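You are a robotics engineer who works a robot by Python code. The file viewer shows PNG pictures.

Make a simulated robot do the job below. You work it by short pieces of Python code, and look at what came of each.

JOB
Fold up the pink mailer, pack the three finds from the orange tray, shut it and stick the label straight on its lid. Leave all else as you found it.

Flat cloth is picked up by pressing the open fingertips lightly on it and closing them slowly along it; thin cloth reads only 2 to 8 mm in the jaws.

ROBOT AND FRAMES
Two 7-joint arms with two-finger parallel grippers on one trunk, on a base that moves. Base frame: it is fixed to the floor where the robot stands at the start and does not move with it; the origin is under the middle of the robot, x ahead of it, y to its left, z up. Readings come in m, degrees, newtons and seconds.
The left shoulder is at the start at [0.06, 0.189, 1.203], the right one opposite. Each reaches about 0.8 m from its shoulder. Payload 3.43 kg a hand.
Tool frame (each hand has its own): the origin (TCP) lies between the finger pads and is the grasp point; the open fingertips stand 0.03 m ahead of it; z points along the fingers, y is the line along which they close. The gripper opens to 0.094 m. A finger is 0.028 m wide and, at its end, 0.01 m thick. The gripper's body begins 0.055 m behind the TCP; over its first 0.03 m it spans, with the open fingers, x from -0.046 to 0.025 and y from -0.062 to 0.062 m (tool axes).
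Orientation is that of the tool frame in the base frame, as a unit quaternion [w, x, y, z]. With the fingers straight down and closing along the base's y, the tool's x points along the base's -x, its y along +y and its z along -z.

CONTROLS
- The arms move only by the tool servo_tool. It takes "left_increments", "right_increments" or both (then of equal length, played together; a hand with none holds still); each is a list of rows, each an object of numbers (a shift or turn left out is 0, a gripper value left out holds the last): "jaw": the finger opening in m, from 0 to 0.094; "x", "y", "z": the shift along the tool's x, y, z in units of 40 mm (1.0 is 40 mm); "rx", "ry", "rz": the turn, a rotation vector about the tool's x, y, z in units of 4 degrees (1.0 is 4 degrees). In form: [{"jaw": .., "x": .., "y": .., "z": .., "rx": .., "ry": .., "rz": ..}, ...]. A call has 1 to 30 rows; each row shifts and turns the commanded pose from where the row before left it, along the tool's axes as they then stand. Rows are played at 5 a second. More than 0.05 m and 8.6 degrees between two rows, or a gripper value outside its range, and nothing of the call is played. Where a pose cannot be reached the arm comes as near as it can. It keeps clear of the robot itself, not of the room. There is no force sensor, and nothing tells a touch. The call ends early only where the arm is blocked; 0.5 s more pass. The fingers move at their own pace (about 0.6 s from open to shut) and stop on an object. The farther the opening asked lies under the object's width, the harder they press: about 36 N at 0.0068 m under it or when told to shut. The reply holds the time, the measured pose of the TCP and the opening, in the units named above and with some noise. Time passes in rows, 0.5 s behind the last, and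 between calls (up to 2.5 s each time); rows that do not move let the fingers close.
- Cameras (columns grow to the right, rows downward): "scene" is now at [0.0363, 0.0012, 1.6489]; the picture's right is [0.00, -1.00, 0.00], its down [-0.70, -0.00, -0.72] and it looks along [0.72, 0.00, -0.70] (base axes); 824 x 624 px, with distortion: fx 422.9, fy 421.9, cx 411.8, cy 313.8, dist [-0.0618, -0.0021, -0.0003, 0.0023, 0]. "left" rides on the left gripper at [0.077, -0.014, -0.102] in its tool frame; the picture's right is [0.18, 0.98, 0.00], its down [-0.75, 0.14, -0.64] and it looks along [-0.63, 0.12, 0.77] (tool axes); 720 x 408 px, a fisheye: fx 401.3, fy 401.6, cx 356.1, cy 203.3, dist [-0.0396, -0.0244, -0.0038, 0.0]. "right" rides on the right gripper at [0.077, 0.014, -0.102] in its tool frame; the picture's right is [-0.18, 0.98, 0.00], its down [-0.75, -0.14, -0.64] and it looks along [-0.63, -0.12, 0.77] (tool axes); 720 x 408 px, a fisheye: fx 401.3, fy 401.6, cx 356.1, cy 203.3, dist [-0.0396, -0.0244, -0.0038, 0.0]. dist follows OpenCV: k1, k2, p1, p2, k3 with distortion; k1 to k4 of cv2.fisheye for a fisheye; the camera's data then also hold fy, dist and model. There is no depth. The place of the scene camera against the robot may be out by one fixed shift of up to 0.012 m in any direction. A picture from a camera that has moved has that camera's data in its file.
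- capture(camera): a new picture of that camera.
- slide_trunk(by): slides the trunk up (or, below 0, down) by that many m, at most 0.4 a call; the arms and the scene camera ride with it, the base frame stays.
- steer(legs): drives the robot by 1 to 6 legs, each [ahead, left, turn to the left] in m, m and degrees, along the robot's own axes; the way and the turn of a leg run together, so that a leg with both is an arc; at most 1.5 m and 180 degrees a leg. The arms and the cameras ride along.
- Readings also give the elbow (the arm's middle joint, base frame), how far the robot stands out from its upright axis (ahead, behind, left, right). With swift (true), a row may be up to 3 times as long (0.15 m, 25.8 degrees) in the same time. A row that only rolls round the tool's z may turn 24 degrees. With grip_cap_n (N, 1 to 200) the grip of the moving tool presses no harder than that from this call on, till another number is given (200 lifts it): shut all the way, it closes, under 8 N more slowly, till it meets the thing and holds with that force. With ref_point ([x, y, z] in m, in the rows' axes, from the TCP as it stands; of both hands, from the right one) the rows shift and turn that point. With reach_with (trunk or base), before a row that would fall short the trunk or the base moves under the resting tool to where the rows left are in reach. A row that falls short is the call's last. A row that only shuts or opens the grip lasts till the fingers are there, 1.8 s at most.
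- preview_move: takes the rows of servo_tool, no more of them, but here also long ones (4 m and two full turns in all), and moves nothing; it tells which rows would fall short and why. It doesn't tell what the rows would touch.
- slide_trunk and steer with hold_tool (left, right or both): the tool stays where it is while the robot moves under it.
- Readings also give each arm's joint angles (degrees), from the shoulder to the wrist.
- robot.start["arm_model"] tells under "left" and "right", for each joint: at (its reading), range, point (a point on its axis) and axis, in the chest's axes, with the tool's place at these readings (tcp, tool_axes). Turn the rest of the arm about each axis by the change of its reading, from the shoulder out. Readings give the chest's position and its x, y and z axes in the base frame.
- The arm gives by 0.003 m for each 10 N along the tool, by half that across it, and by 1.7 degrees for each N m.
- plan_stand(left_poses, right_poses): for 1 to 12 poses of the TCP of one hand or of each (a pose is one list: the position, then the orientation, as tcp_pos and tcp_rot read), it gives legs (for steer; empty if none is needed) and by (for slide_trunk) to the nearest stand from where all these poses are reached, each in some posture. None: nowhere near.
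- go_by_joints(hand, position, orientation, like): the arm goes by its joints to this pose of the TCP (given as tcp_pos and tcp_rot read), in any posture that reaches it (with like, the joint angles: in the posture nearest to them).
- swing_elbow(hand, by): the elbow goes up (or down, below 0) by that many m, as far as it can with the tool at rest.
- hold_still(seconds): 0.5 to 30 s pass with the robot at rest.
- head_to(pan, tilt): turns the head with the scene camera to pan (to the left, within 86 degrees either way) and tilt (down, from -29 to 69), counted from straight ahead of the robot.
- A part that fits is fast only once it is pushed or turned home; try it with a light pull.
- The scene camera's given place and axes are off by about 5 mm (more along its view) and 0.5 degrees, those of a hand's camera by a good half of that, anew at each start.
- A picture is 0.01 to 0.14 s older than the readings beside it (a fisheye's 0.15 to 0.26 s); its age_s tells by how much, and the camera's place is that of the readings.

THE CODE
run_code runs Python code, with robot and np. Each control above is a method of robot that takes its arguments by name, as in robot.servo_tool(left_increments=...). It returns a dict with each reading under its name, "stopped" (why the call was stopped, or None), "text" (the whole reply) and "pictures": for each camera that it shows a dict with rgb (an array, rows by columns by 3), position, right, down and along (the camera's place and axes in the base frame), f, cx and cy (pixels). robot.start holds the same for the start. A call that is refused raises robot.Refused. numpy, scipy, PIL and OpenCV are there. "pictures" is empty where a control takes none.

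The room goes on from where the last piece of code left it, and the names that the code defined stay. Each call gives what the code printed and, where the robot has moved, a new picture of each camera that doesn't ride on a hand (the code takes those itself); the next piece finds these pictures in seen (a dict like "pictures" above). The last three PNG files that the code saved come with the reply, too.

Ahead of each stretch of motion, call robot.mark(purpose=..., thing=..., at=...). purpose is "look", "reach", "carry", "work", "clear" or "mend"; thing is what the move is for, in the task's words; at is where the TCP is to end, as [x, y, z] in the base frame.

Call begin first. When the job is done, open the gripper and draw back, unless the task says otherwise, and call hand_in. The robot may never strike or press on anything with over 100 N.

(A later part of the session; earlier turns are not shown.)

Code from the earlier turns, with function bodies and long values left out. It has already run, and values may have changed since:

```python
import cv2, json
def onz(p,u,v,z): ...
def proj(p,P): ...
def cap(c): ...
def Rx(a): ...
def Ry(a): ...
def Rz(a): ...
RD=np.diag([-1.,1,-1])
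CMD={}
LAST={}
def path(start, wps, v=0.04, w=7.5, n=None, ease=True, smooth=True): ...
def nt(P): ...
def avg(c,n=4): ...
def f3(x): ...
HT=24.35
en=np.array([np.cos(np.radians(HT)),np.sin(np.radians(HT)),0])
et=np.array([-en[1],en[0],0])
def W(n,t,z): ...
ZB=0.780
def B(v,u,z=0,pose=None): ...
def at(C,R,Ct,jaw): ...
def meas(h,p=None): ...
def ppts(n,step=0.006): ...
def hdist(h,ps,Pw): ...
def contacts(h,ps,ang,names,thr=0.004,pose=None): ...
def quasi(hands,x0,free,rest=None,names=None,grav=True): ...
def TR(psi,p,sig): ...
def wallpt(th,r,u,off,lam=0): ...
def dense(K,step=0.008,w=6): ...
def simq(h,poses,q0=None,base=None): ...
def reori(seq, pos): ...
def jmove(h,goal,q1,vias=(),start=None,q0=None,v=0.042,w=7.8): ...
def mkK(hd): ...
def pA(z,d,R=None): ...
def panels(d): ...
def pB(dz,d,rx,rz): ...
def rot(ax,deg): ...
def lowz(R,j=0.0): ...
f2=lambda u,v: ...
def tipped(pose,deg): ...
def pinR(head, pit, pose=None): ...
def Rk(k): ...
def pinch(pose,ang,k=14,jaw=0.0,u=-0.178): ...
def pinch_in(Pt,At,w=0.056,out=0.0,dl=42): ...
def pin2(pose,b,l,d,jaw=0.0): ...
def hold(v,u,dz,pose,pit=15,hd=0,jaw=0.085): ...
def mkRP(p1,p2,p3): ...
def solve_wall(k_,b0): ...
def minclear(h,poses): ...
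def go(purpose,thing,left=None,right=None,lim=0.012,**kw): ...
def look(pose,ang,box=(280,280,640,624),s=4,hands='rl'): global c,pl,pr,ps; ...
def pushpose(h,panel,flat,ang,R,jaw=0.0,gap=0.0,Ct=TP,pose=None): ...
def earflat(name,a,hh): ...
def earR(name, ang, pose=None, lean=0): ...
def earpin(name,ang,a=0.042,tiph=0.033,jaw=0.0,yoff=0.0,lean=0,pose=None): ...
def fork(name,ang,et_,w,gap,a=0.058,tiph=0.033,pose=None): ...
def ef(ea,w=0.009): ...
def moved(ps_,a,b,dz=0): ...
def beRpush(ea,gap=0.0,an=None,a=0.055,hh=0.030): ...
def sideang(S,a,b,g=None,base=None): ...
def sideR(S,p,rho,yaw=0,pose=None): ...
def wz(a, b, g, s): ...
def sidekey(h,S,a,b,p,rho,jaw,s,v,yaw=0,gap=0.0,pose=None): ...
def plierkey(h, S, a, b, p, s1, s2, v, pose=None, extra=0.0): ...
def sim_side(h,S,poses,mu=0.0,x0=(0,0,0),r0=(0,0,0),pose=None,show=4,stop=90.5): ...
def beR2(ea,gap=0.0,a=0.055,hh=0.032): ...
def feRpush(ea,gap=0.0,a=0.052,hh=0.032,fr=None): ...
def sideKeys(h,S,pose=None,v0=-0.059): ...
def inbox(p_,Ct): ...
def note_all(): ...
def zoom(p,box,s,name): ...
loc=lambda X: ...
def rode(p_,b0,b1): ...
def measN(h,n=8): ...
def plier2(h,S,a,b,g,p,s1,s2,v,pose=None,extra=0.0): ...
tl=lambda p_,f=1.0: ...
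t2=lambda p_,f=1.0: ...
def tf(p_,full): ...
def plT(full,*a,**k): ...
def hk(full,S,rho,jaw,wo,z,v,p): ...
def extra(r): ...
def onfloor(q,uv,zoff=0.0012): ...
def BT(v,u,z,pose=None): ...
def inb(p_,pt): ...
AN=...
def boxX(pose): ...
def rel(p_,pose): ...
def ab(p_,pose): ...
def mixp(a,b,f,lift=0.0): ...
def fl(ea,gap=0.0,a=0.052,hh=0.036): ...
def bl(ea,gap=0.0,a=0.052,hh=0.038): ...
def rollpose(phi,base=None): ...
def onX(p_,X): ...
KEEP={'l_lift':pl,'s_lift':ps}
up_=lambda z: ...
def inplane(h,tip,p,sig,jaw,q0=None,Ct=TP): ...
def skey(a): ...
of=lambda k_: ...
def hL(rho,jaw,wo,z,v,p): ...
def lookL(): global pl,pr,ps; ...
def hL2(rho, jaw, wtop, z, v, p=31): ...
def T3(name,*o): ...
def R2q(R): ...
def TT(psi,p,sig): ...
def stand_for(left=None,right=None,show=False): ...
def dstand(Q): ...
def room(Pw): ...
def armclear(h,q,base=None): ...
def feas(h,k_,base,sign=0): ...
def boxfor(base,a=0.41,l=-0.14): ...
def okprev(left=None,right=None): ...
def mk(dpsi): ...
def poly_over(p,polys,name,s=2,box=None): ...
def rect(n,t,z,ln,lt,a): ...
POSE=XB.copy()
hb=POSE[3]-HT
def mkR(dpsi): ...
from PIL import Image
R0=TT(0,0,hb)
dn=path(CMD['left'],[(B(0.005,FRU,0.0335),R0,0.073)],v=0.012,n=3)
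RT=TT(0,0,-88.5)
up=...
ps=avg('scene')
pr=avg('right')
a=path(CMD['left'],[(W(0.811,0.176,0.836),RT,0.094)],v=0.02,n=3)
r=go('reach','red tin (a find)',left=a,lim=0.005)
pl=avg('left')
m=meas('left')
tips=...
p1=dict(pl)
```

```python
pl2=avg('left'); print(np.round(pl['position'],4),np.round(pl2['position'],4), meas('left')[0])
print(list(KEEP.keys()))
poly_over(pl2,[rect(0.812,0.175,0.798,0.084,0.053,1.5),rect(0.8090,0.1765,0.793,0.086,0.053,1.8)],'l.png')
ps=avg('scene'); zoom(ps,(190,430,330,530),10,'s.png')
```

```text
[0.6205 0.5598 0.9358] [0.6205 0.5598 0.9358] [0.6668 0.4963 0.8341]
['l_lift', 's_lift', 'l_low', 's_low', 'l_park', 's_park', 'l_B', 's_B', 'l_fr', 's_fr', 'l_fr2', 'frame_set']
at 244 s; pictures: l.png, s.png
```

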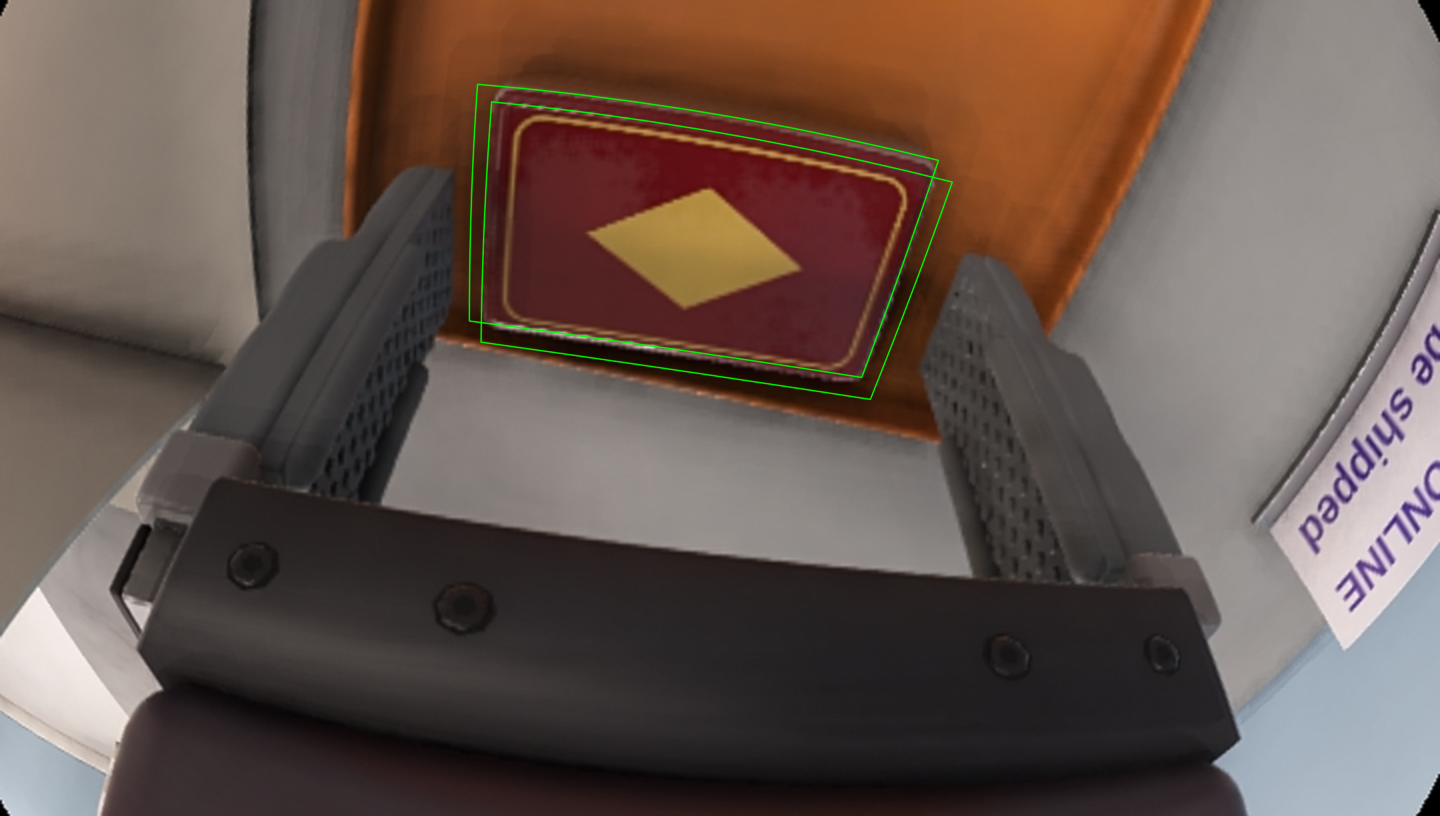

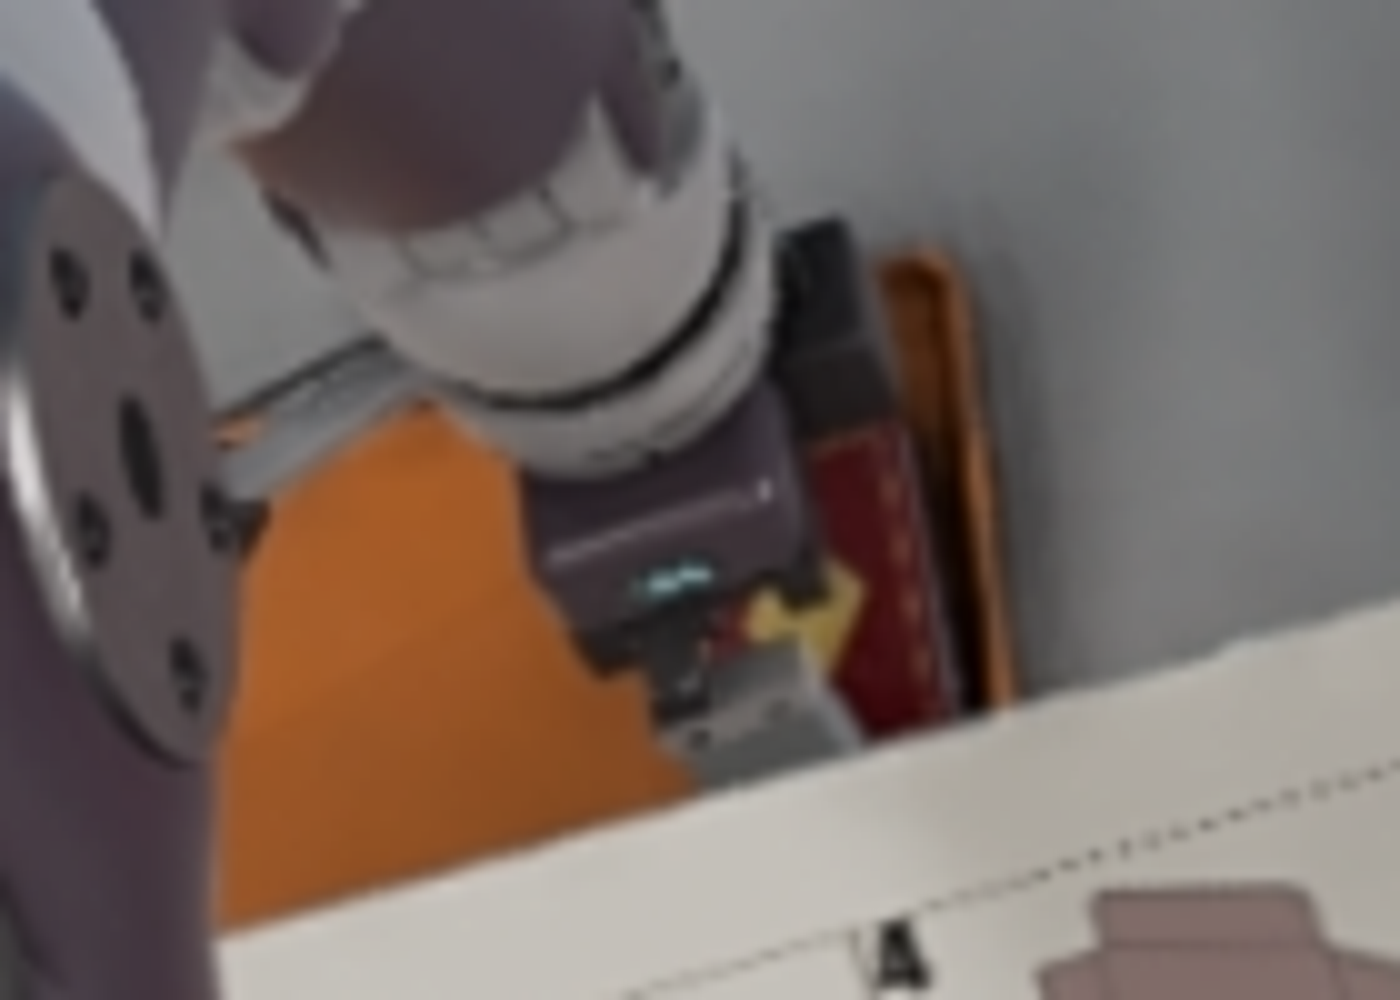

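```python
pg=W(0.8093,0.1755,0.8165)
a=path(CMD['left'],[(pg,RT,0.094)],v=0.012,n=2)
r=go('reach','red tin (a find)',left=a,lim=0.003)
KEEP['tin_dn']=avg('left')
Image.fromarray(KEEP['tin_dn']['rgb']).resize((1440,816),Image.LANCZOS).save('l.png')
print(nt(meas('left')[0]))
```

```text
every row is in reach
t 245.1 rows 2
left pos [0.6675 0.4947 0.8149] err mm [ 2.6  1.1 -1.6] rot err [-0.3  0.   0.1] jaw 0.092 q [20.3, 67.2, 44.0, 52.1, 0.9, 16.8, -90.0]
[0.8129 0.1777 0.8136]
at 245 s; pictures: scene, l.png
```

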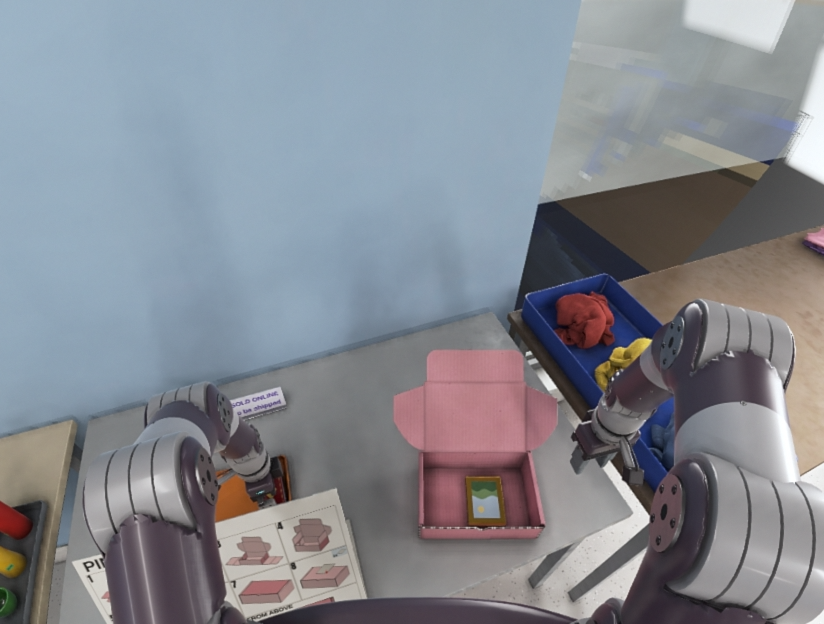

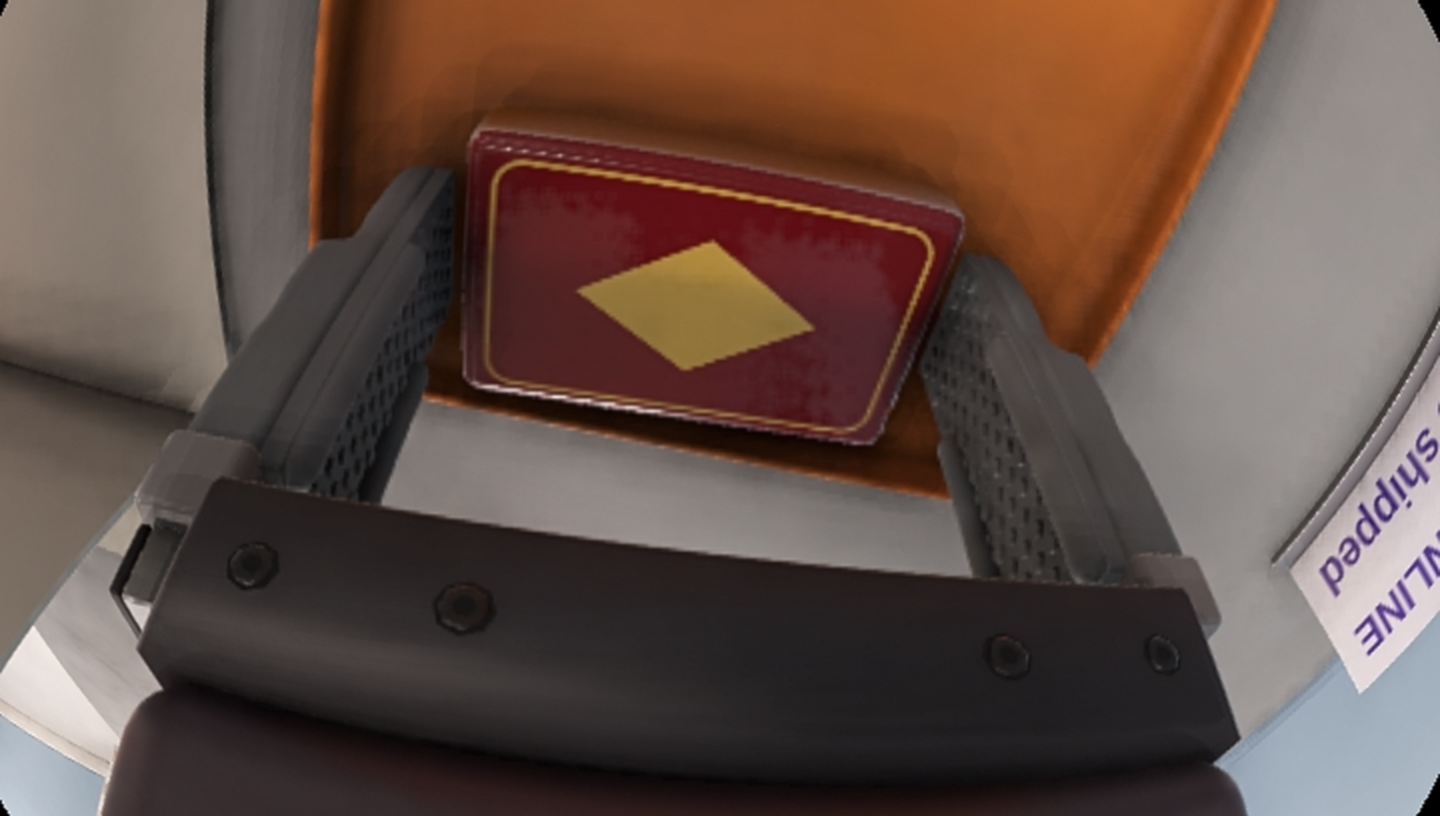

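```python
pr=avg('right'); ps=avg('scene')
def tobox(P,pose=None):
    pose=POSE if pose is None else pose
    return Rz(pose[3]).T@(np.array(P)-np.array([pose[0],pose[1],ZB]))
print('frame corners (right cam)',[np.round(tobox(onz(pr,(u-.5)/2,(v-.5)/2,0.793)),4) for u,v in ((1203,38),(1147,231),(1007,208))])
print('frame corners (scene)',[np.round(tobox(onz(ps,60+(u+.5)/3-.5,330+(v+.5)/3-.5,0.793)),4) for u,v in ((1217,439),(1320,439),(1337,583),(1226,584))])
JT=0.076; RB=TT(0,0,hb-90); TINU=0.051
cl=[(CMD['left'][0],RT,JT)]
cr=path((CMD['left'][0],RT,JT),[(W(0.8105,0.174,0.86),RT,JT),(W(0.815,0.07,0.925),TT(0,0,-92),JT),(W(0.765,-0.06,0.94),TT(0,0,-102),JT),(B(0.012,TINU+0.012,0.145),RB,JT),(B(0.005,TINU,0.085),RB,JT)],v=0.04)
Q,wst=simq('left',cr); print(wst,len(cr))
for i in range(0,len(Q),2):
    x=cr[i]
    print(np.round(nt(x[0]),3),np.round(Q[i]),round(armclear('left',Q[i])['sheet'],3),{k:round(v,3) for k,v in minclear('left',[x]).items() if v<0.04},contacts('left',x,AN,['lid','dustL','dustR','tuck','outL','front','back'],0.02))
print(okprev(left=cr))
```

```text
frame corners (right cam) [array([-0.0468,  0.0183,  0.013 ]), array([0.0551, 0.0179, 0.013 ]), array([ 0.0556, -0.0592,  0.013 ])]
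frame corners (scene) [array([0.0594, 0.0145, 0.013 ]), array([ 0.0608, -0.0655,  0.013 ]), array([-0.0482, -0.0652,  0.013 ]), array([-0.0501,  0.0148,  0.013 ])]
0.08246571662854917 15
[0.81  0.175 0.839] [ 20.  61.  46.  56.   0.  17. -89.] 0.089 {('table', 'finger'): 0.033} {}
[0.816 0.142 0.896] [ 15.  50.  47.  63.   0.  20. -86.] 0.105 {} {}
[0.813 0.064 0.926] [  4.  46.  46.  65.   0.  23. -77.] 0.109 {} {}
[ 0.788 -0.006  0.937] [ -6.  44.  46.  66.   0.  24. -72.] 0.092 {} {}
[ 0.756 -0.078  0.94 ] [-17.  46.  44.  64.   0.  26. -67.] 0.099 {} {}
[ 0.708 -0.154  0.935] [-29.  49.  42.  61.   0.  28. -59.] 0.139 {} {}
[ 0.673 -0.198  0.923] [-36.  54.  40.  57.   0.  30. -55.] 0.174 {} {}
[ 0.664 -0.205  0.865] [-37.  66.  37.  49.   0.  28. -54.] 0.168 {} {}
True
at 245 s; pictures: scene
```

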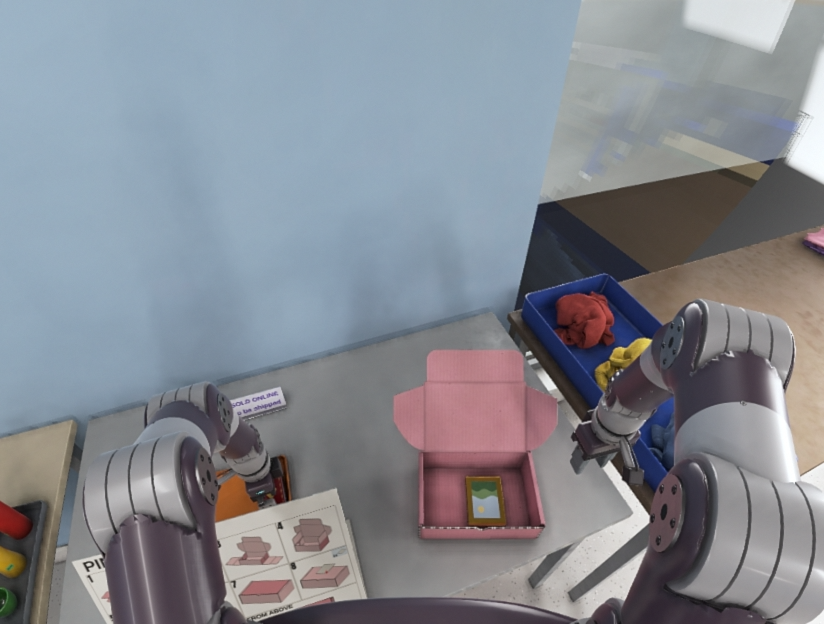

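```python
r=go('reach','red tin (a find)',left=cl,lim=0.003)
j=LAST['left_opening']
if 0.078<j<0.089:
    r=go('carry','red tin (a find)',left=cr,lim=0.005)
look(POSE,AN,box=(380,330,620,560),s=6)
Image.fromarray(pl['rgb']).resize((1440,816),Image.LANCZOS).save('l.png')
print(tobox(meas('left')[0]))
```

```text
every row is in reach
t 245.6 rows 1
left pos [0.6672 0.4946 0.8151] err mm [ 2.3  1.  -1.4] rot err [-0.3  0.   0.1] jaw 0.0842 q [20.3, 67.1, 44.0, 52.1, 0.9, 16.8, -90.0]
every row is in reach
t 249.5 rows 15
left pos [0.6926 0.0881 0.8668] err mm [3.2 1.  1.8] rot err [-0.2 -0.   0.1] jaw 0.0841 q [-37.0, 65.7, 36.1, 50.4, 0.2, 27.6, -54.3]
[0.0086 0.0523 0.0871]
at 250 s; pictures: scene, s.png, r.png, l.png
```

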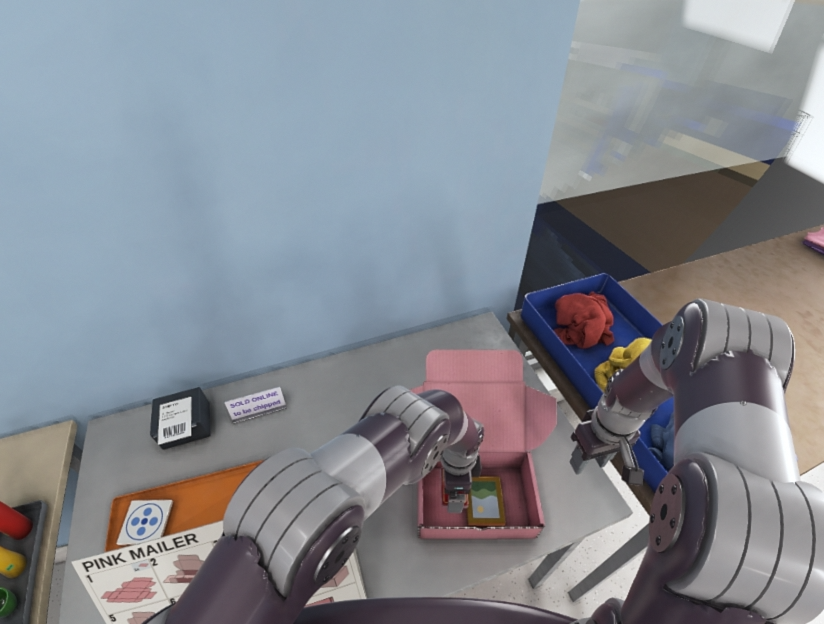

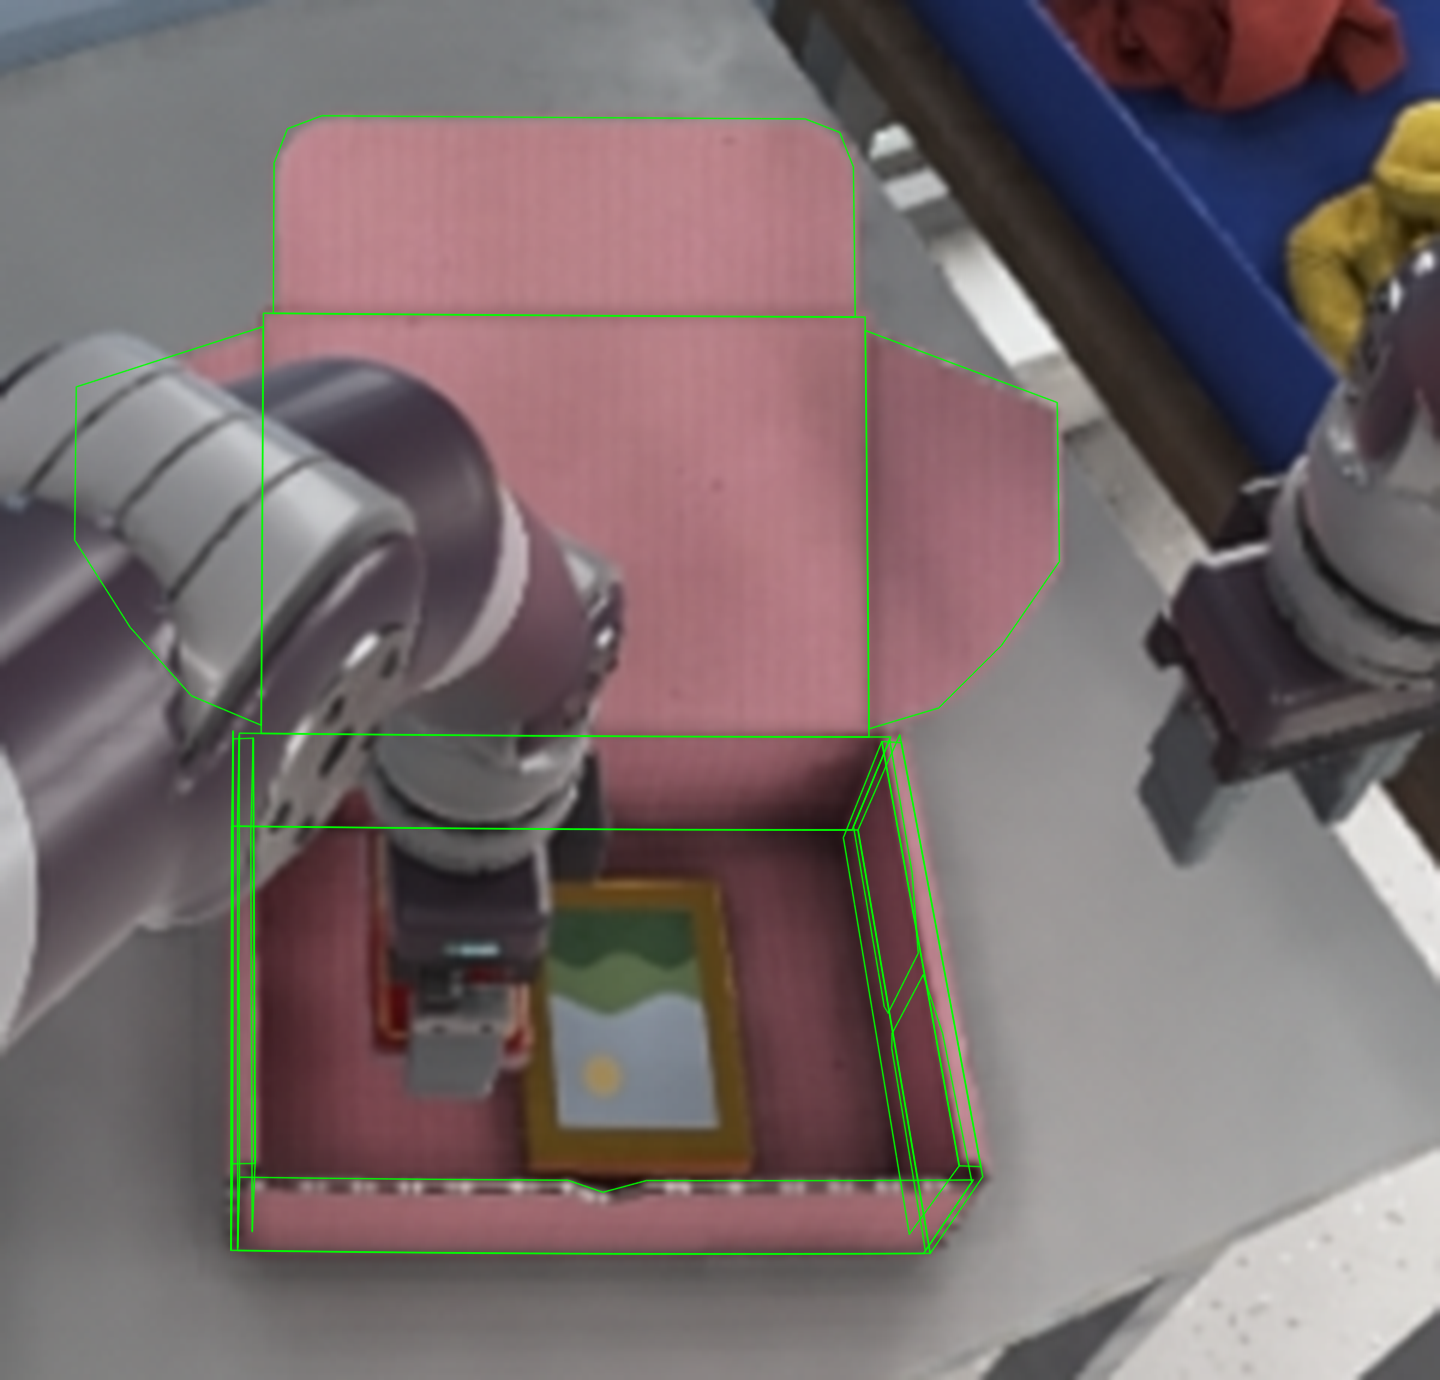

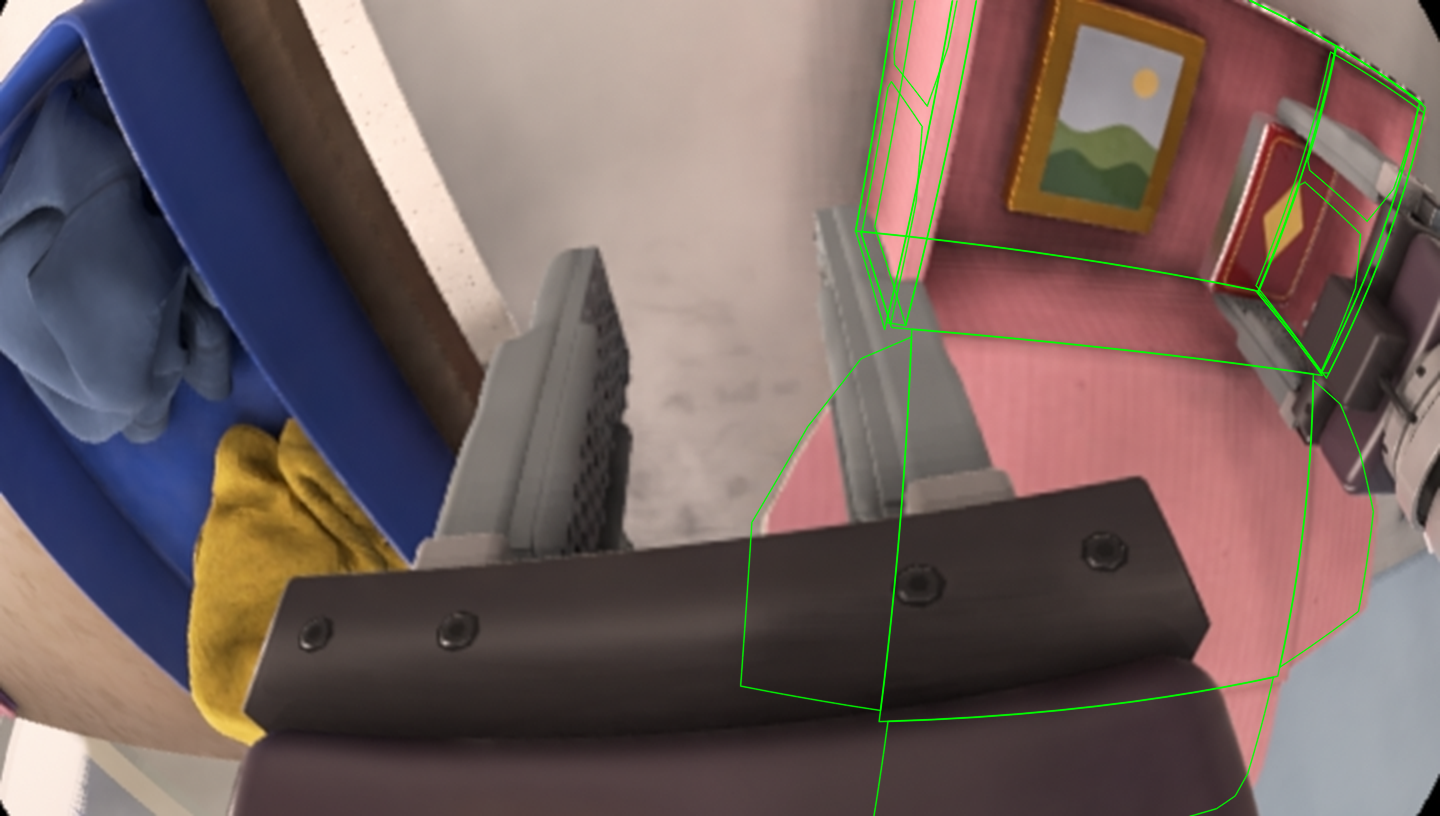

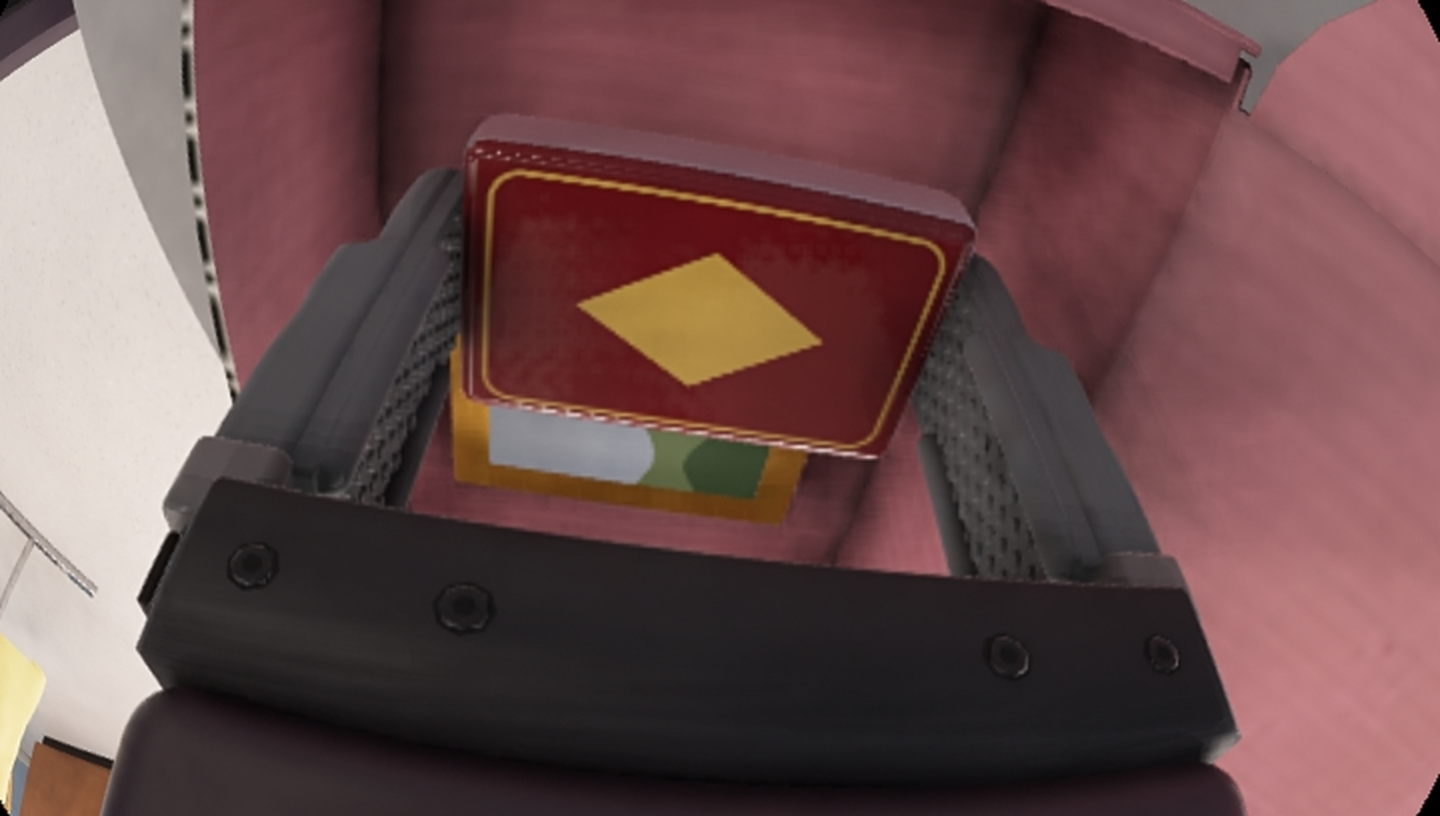

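```python
ps=avg('scene',12); KEEP['s_tile']=ps
zoom(ps,(105,485,185,555),16,'s.png')
Image.fromarray(KEEP['l_fr']['rgb']).resize((1440,816),Image.LANCZOS).save('l.png')
Image.fromarray(KEEP['l_fr2']['rgb']).resize((1440,816),Image.LANCZOS).save('r.png')
for k in ('l_fr','l_fr2'): print(k,nt(KEEP[k]['position']))
print(nt(ps['position']))
```

```text
l_fr [0.7372 0.2778 0.9647]
l_fr2 [0.7373 0.2746 0.9207]
[ 0.3319 -0.0004  1.7435]
at 250 s; pictures: s.png, l.png, r.png
```

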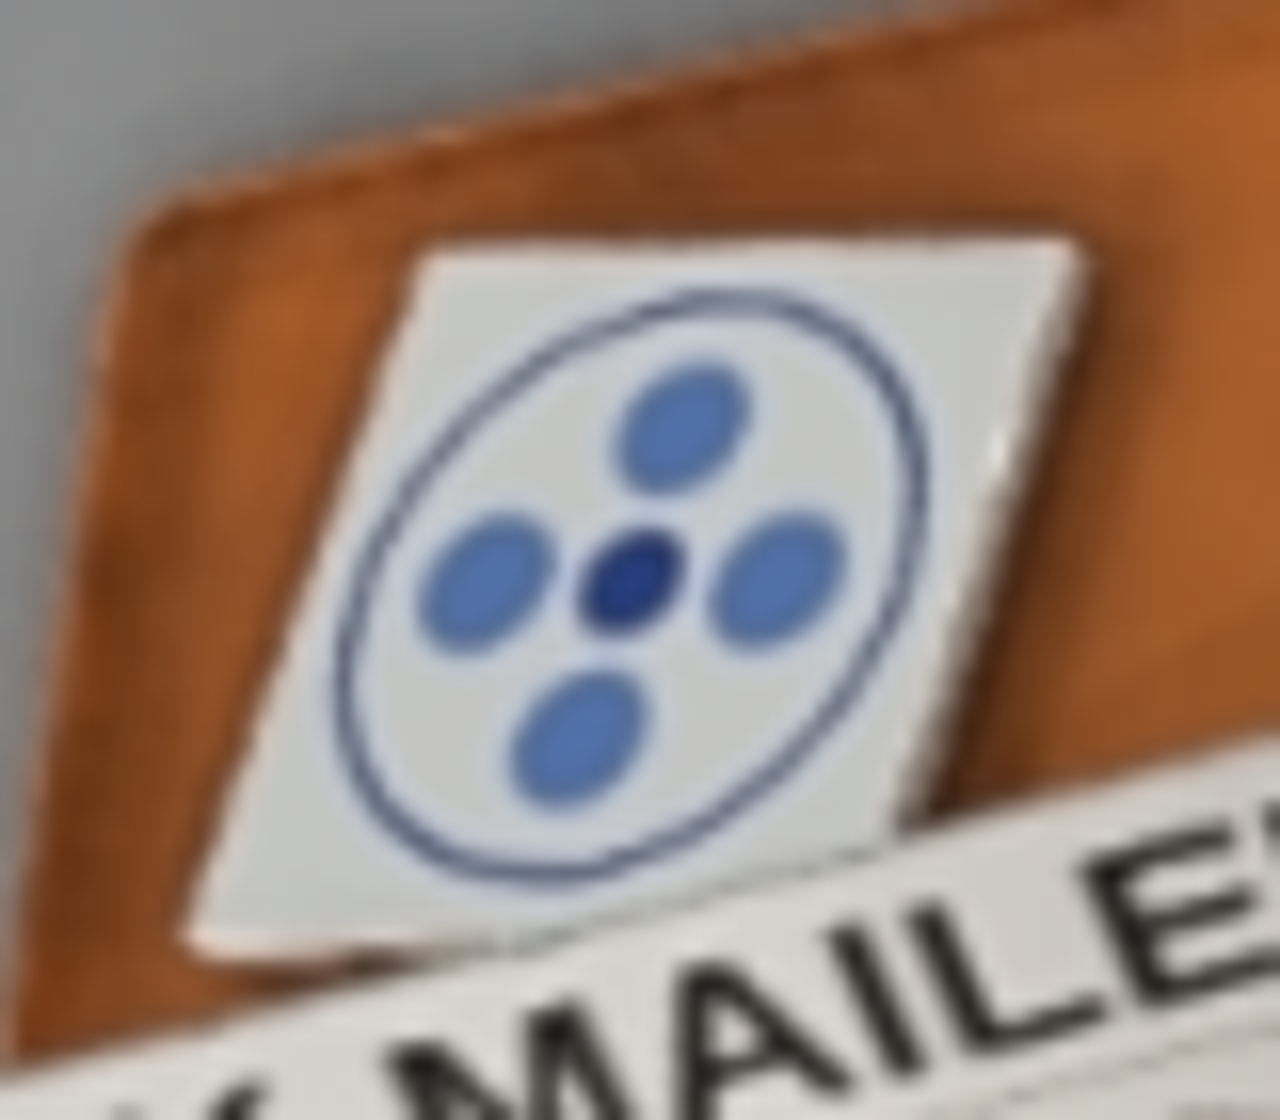

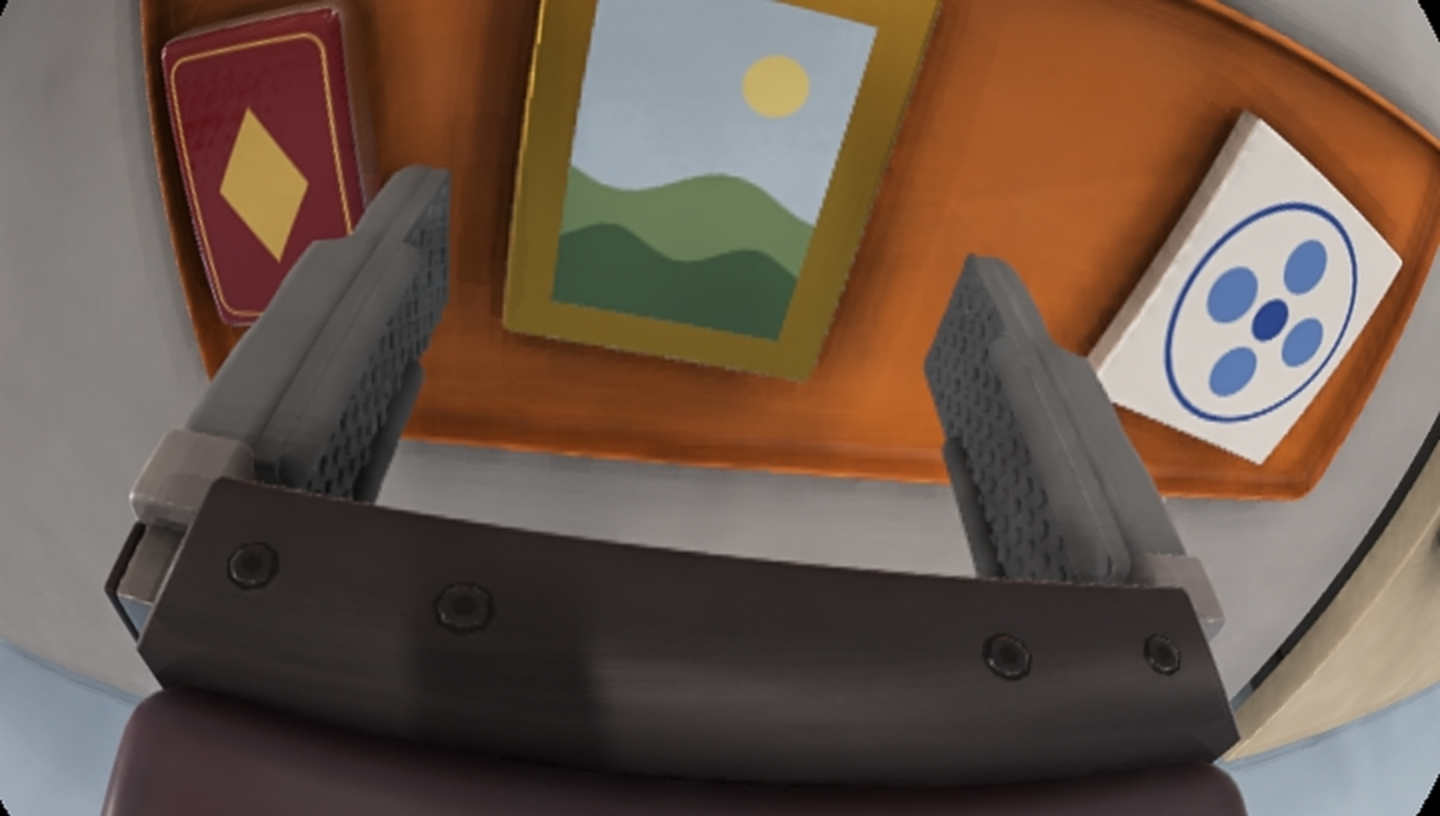

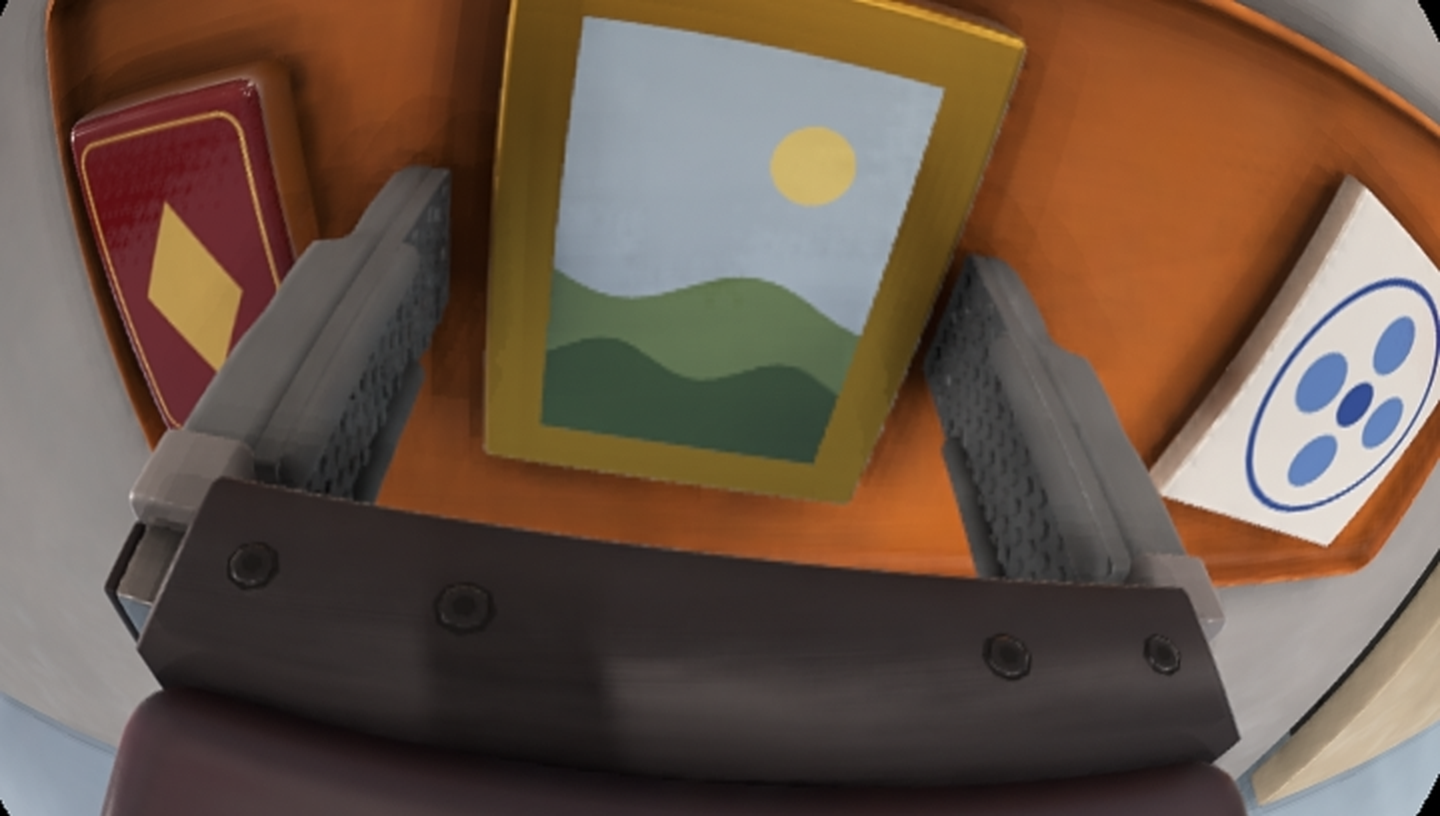

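```python
from scipy.ndimage import map_coordinates
def rectify(p,c,z,a,half=0.07,res=0.0002):
    N=int(2*half/res); g=(np.arange(N)+0.5)*res-half
    X,Y=np.meshgrid(-g,-g,indexing='ij')   # rows: -x forward at top ; cols: left at left
    ca,sa=np.cos(np.radians(a)),np.sin(np.radians(a))
    n_=c[0]+ca*X-sa*Y; t_=c[1]+sa*X+ca*Y
    Pw=n_[...,None]*en+t_[...,None]*et+np.array([0,0,z])
    uv=np.array(proj(p,Pw.reshape(-1,3))).reshape(N,N,2)
    return np.stack([map_coordinates(p['rgb'][...,k].astype(float),[uv[...,1],uv[...,0]],order=3,mode='nearest') for k in range(3)],-1).clip(0,255).astype(np.uint8)
X=T3('tile centre',(KEEP['s_tile'],(105+(632+.5)/16-.5,485+(582+.5)/16-.5)),(KEEP['l_fr'],((1270-.5)/2,(319-.5)/2)),(KEEP['l_fr2'],((1355-.5)/2,(404-.5)/2)))
X2=T3('tile centre hand only',(KEEP['l_fr'],((1270-.5)/2,(319-.5)/2)),(KEEP['l_fr2'],((1355-.5)/2,(404-.5)/2)))
z=0.794
ims=[]
for p,uv in ((KEEP['s_tile'],(105+(632+.5)/16-.5,485+(582+.5)/16-.5)),(KEEP['l_fr'],((1270-.5)/2,(319-.5)/2))):
    c_=nt(onz(p,*uv,z)); print(c_)
    im=rectify(p,c_,z,-16.5).copy()
    h=int(0.047/0.0002); cv2.rectangle(im,(350-h,350-h),(350+h,350+h),(0,255,0),1); ims.append(im)
Image.fromarray(np.hstack(ims)).save('s.png')
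```

```text
tile centre [0.8306 0.4571 0.7941] [0.0023, 0.0003, 0.0021]
tile centre hand only [0.8304 0.4546 0.7964] [0.001, 0.001]
[0.8281 0.4571 0.794 ]
[0.8309 0.4576 0.794 ]
at 250 s; pictures: s.png
```

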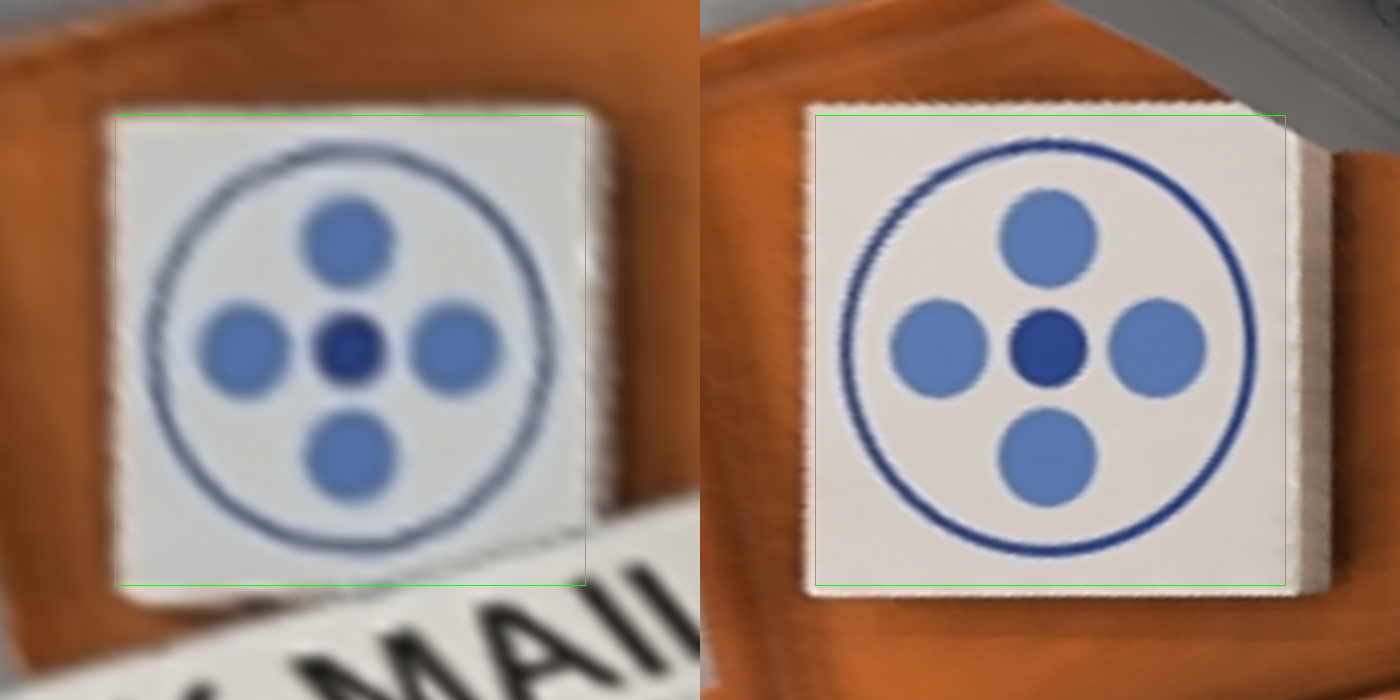

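```python
TW=0.0485; ZTIP=0.7845
def sq(h,c,a,gap=0.0,z=ZTIP,lean=6,jaw=0.04,pitch=0):
    # two-handed squeeze pose: c=(n,t) tile centre, a heading (table frame); the fingers' narrow side on the tile's edge
    s=1 if h=='left' else -1
    Ra=Rz(HT+a)
    R=Ra@Ry(-pitch)@Rx(-s*lean)@Rz(-s*90)@RD
    C=W(c[0],c[1],z)+Ra@np.array([0,s*(TW+gap),0])
    return at(C,R,(-0.014,0,0.03),jaw)
k=sq('left',(0.8,0.3),0); print(np.round(k[1].T@np.c_[en,et,[0,0,1]],2), nt(k[0]))
k=sq('right',(0.8,0.3),0); print(np.round(k[1].T@np.c_[en,et,[0,0,1]],2), nt(k[0]))
def basechest(n,t,head,z=1.294): return (n+0.004*np.cos(np.radians(head))+0.0,t-0.004,z,HT+head)
for tt,a in ((0.25,-16),(0.30,-16),(0.36,-16)):
  for bt,bh in ((0.12,0),(0.18,0),(0.24,0),(0.30,0),(0.18,-10),(0.24,-10),(0.30,-10),(0.24,-19),(0.30,-19),(0.36,-19)):
    b=basechest(0.305,bt,bh)
    print(tt,a,bt,bh,[feas(h,sq(h,(0.815,tt),a),b,1) for h in ('left','right')],[feas(h,sq(h,(0.815,tt),a,z=0.92),b,1) for h in ('left','right')])
```

```text
[[-0.    0.99 -0.1 ]
 [ 1.    0.   -0.  ]
 [-0.   -0.1  -0.99]] [0.8    0.3656 0.8129]
[[-0.   -0.99 -0.1 ]
 [-1.    0.    0.  ]
 [ 0.    0.1  -0.99]] [0.8    0.2344 0.8129]
0.25 -16 0.12 0 [(24, 0.092), (26, 0.054)] [(23, 0.13), (26, 0.092)]
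0.25 -16 0.18 0 [(25, 0.092), (32, 0.06)] [(24, 0.13), (31, 0.092)]
0.25 -16 0.24 0 [(23, 0.088), (37, 0.065)] [(23, 0.13), (34, 0.092)]
0.25 -16 0.3 0 [(20, 0.08), (38, 0.069)] [(20, 0.13), (36, 0.092)]
0.25 -16 0.18 -10 [(32, 0.106), (23, 0.046)] [(30, 0.13), (24, 0.092)]
0.25 -16 0.24 -10 [(32, 0.104), (28, 0.054)] [(29, 0.13), (27, 0.092)]
0.25 -16 0.3 -10 [(29, 0.098), (31, 0.058)] [(27, 0.13), (29, 0.092)]
0.25 -16 0.24 -19 [(38, 0.108), (19, 0.037)] [(34, 0.13), (21, 0.092)]
0.25 -16 0.3 -19 [(35, 0.108), (22, 0.043)] [(32, 0.13), (23, 0.092)]
0.25 -16 0.36 -19 [(32, 0.104), (23, 0.046)] [(30, 0.13), (23, 0.092)]
0.3 -16 0.12 0 [(22, 0.088), (16, 0.038)] [(21, 0.129), (20, 0.09)]
0.3 -16 0.18 0 [(24, 0.091), (27, 0.053)] [(23, 0.129), (27, 0.09)]
0.3 -16 0.24 0 [(25, 0.09), (33, 0.059)] [(24, 0.129), (32, 0.09)]
0.3 -16 0.3 0 [(23, 0.086), (37, 0.065)] [(23, 0.129), (34, 0.09)]
0.3 -16 0.18 -10 [(32, 0.104), (15, 0.032)] [(29, 0.129), (20, 0.09)]
0.3 -16 0.24 -10 [(32, 0.104), (24, 0.047)] [(30, 0.129), (25, 0.09)]
0.3 -16 0.3 -10 [(32, 0.102), (29, 0.053)] [(29, 0.129), (28, 0.09)]
0.3 -16 0.24 -19 [(38, 0.107), (11, 0.023)] [(34, 0.129), (18, 0.09)]
0.3 -16 0.3 -19 [(37, 0.107), (19, 0.038)] [(34, 0.129), (21, 0.09)]
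0.3 -16 0.36 -19 [(35, 0.106), (22, 0.043)] [(32, 0.129), (23, 0.09)]
0.36 -16 0.12 0 [(17, 0.081), None] [(18, 0.127), (10, 0.089)]
0.36 -16 0.18 0 [(22, 0.087), (16, 0.036)] [(21, 0.127), (20, 0.089)]
0.36 -16 0.24 0 [(24, 0.089), (27, 0.051)] [(23, 0.127), (27, 0.089)]
0.36 -16 0.3 0 [(25, 0.089), (33, 0.058)] [(24, 0.127), (32, 0.089)]
0.36 -16 0.18 -10 [(29, 0.1), None] [(27, 0.127), (11, 0.089)]
0.36 -16 0.24 -10 [(32, 0.103), (15, 0.031)] [(29, 0.127), (20, 0.089)]
0.36 -16 0.3 -10 [(32, 0.103), (24, 0.046)] [(30, 0.127), (25, 0.089)]
0.36 -16 0.24 -19 [(37, 0.105), None] [(33, 0.127), (11, 0.089)]
0.36 -16 0.3 -19 [(38, 0.105), (11, 0.022)] [(34, 0.127), (18, 0.089)]
0.36 -16 0.36 -19 [(37, 0.105), (19, 0.036)] [(34, 0.127), (21, 0.089)]
at 250 s; pictures: none, as the robot has not moved
```

```python
print(LAST['stands out'])
TC0=np.array([0.8305,0.457]); TA0=-16.5
def rake(c,a,gap=0.0,z=0.7855,lean=10,jaw=0.094):
    Ra=Rz(HT+a); R=Ra@Rx(-lean)@RD
    return at(W(c[0],c[1],z)+Ra@np.array([0,TW+gap,0]),R,(0,jaw/2,0.03),jaw)
hov=rake(TC0,TA0,0.003,0.86); print(nt(hov[0]),np.round(hov[1].T@np.c_[en,et,[0,0,1]],2))
P1=(0.305,0.21,0.0)
b=LAST['robot x, y, heading']; print(b)
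```

```text
[0.479, 0.259, 0.279, 0.382]
[0.8335 0.467  0.8977] [[-0.96  0.28  0.  ]
 [ 0.28  0.94 -0.17]
 [-0.05 -0.17 -0.98]]
[0.263, 0.1361, 5.3]
at 250 s; pictures: none, as the robot has not moved
```

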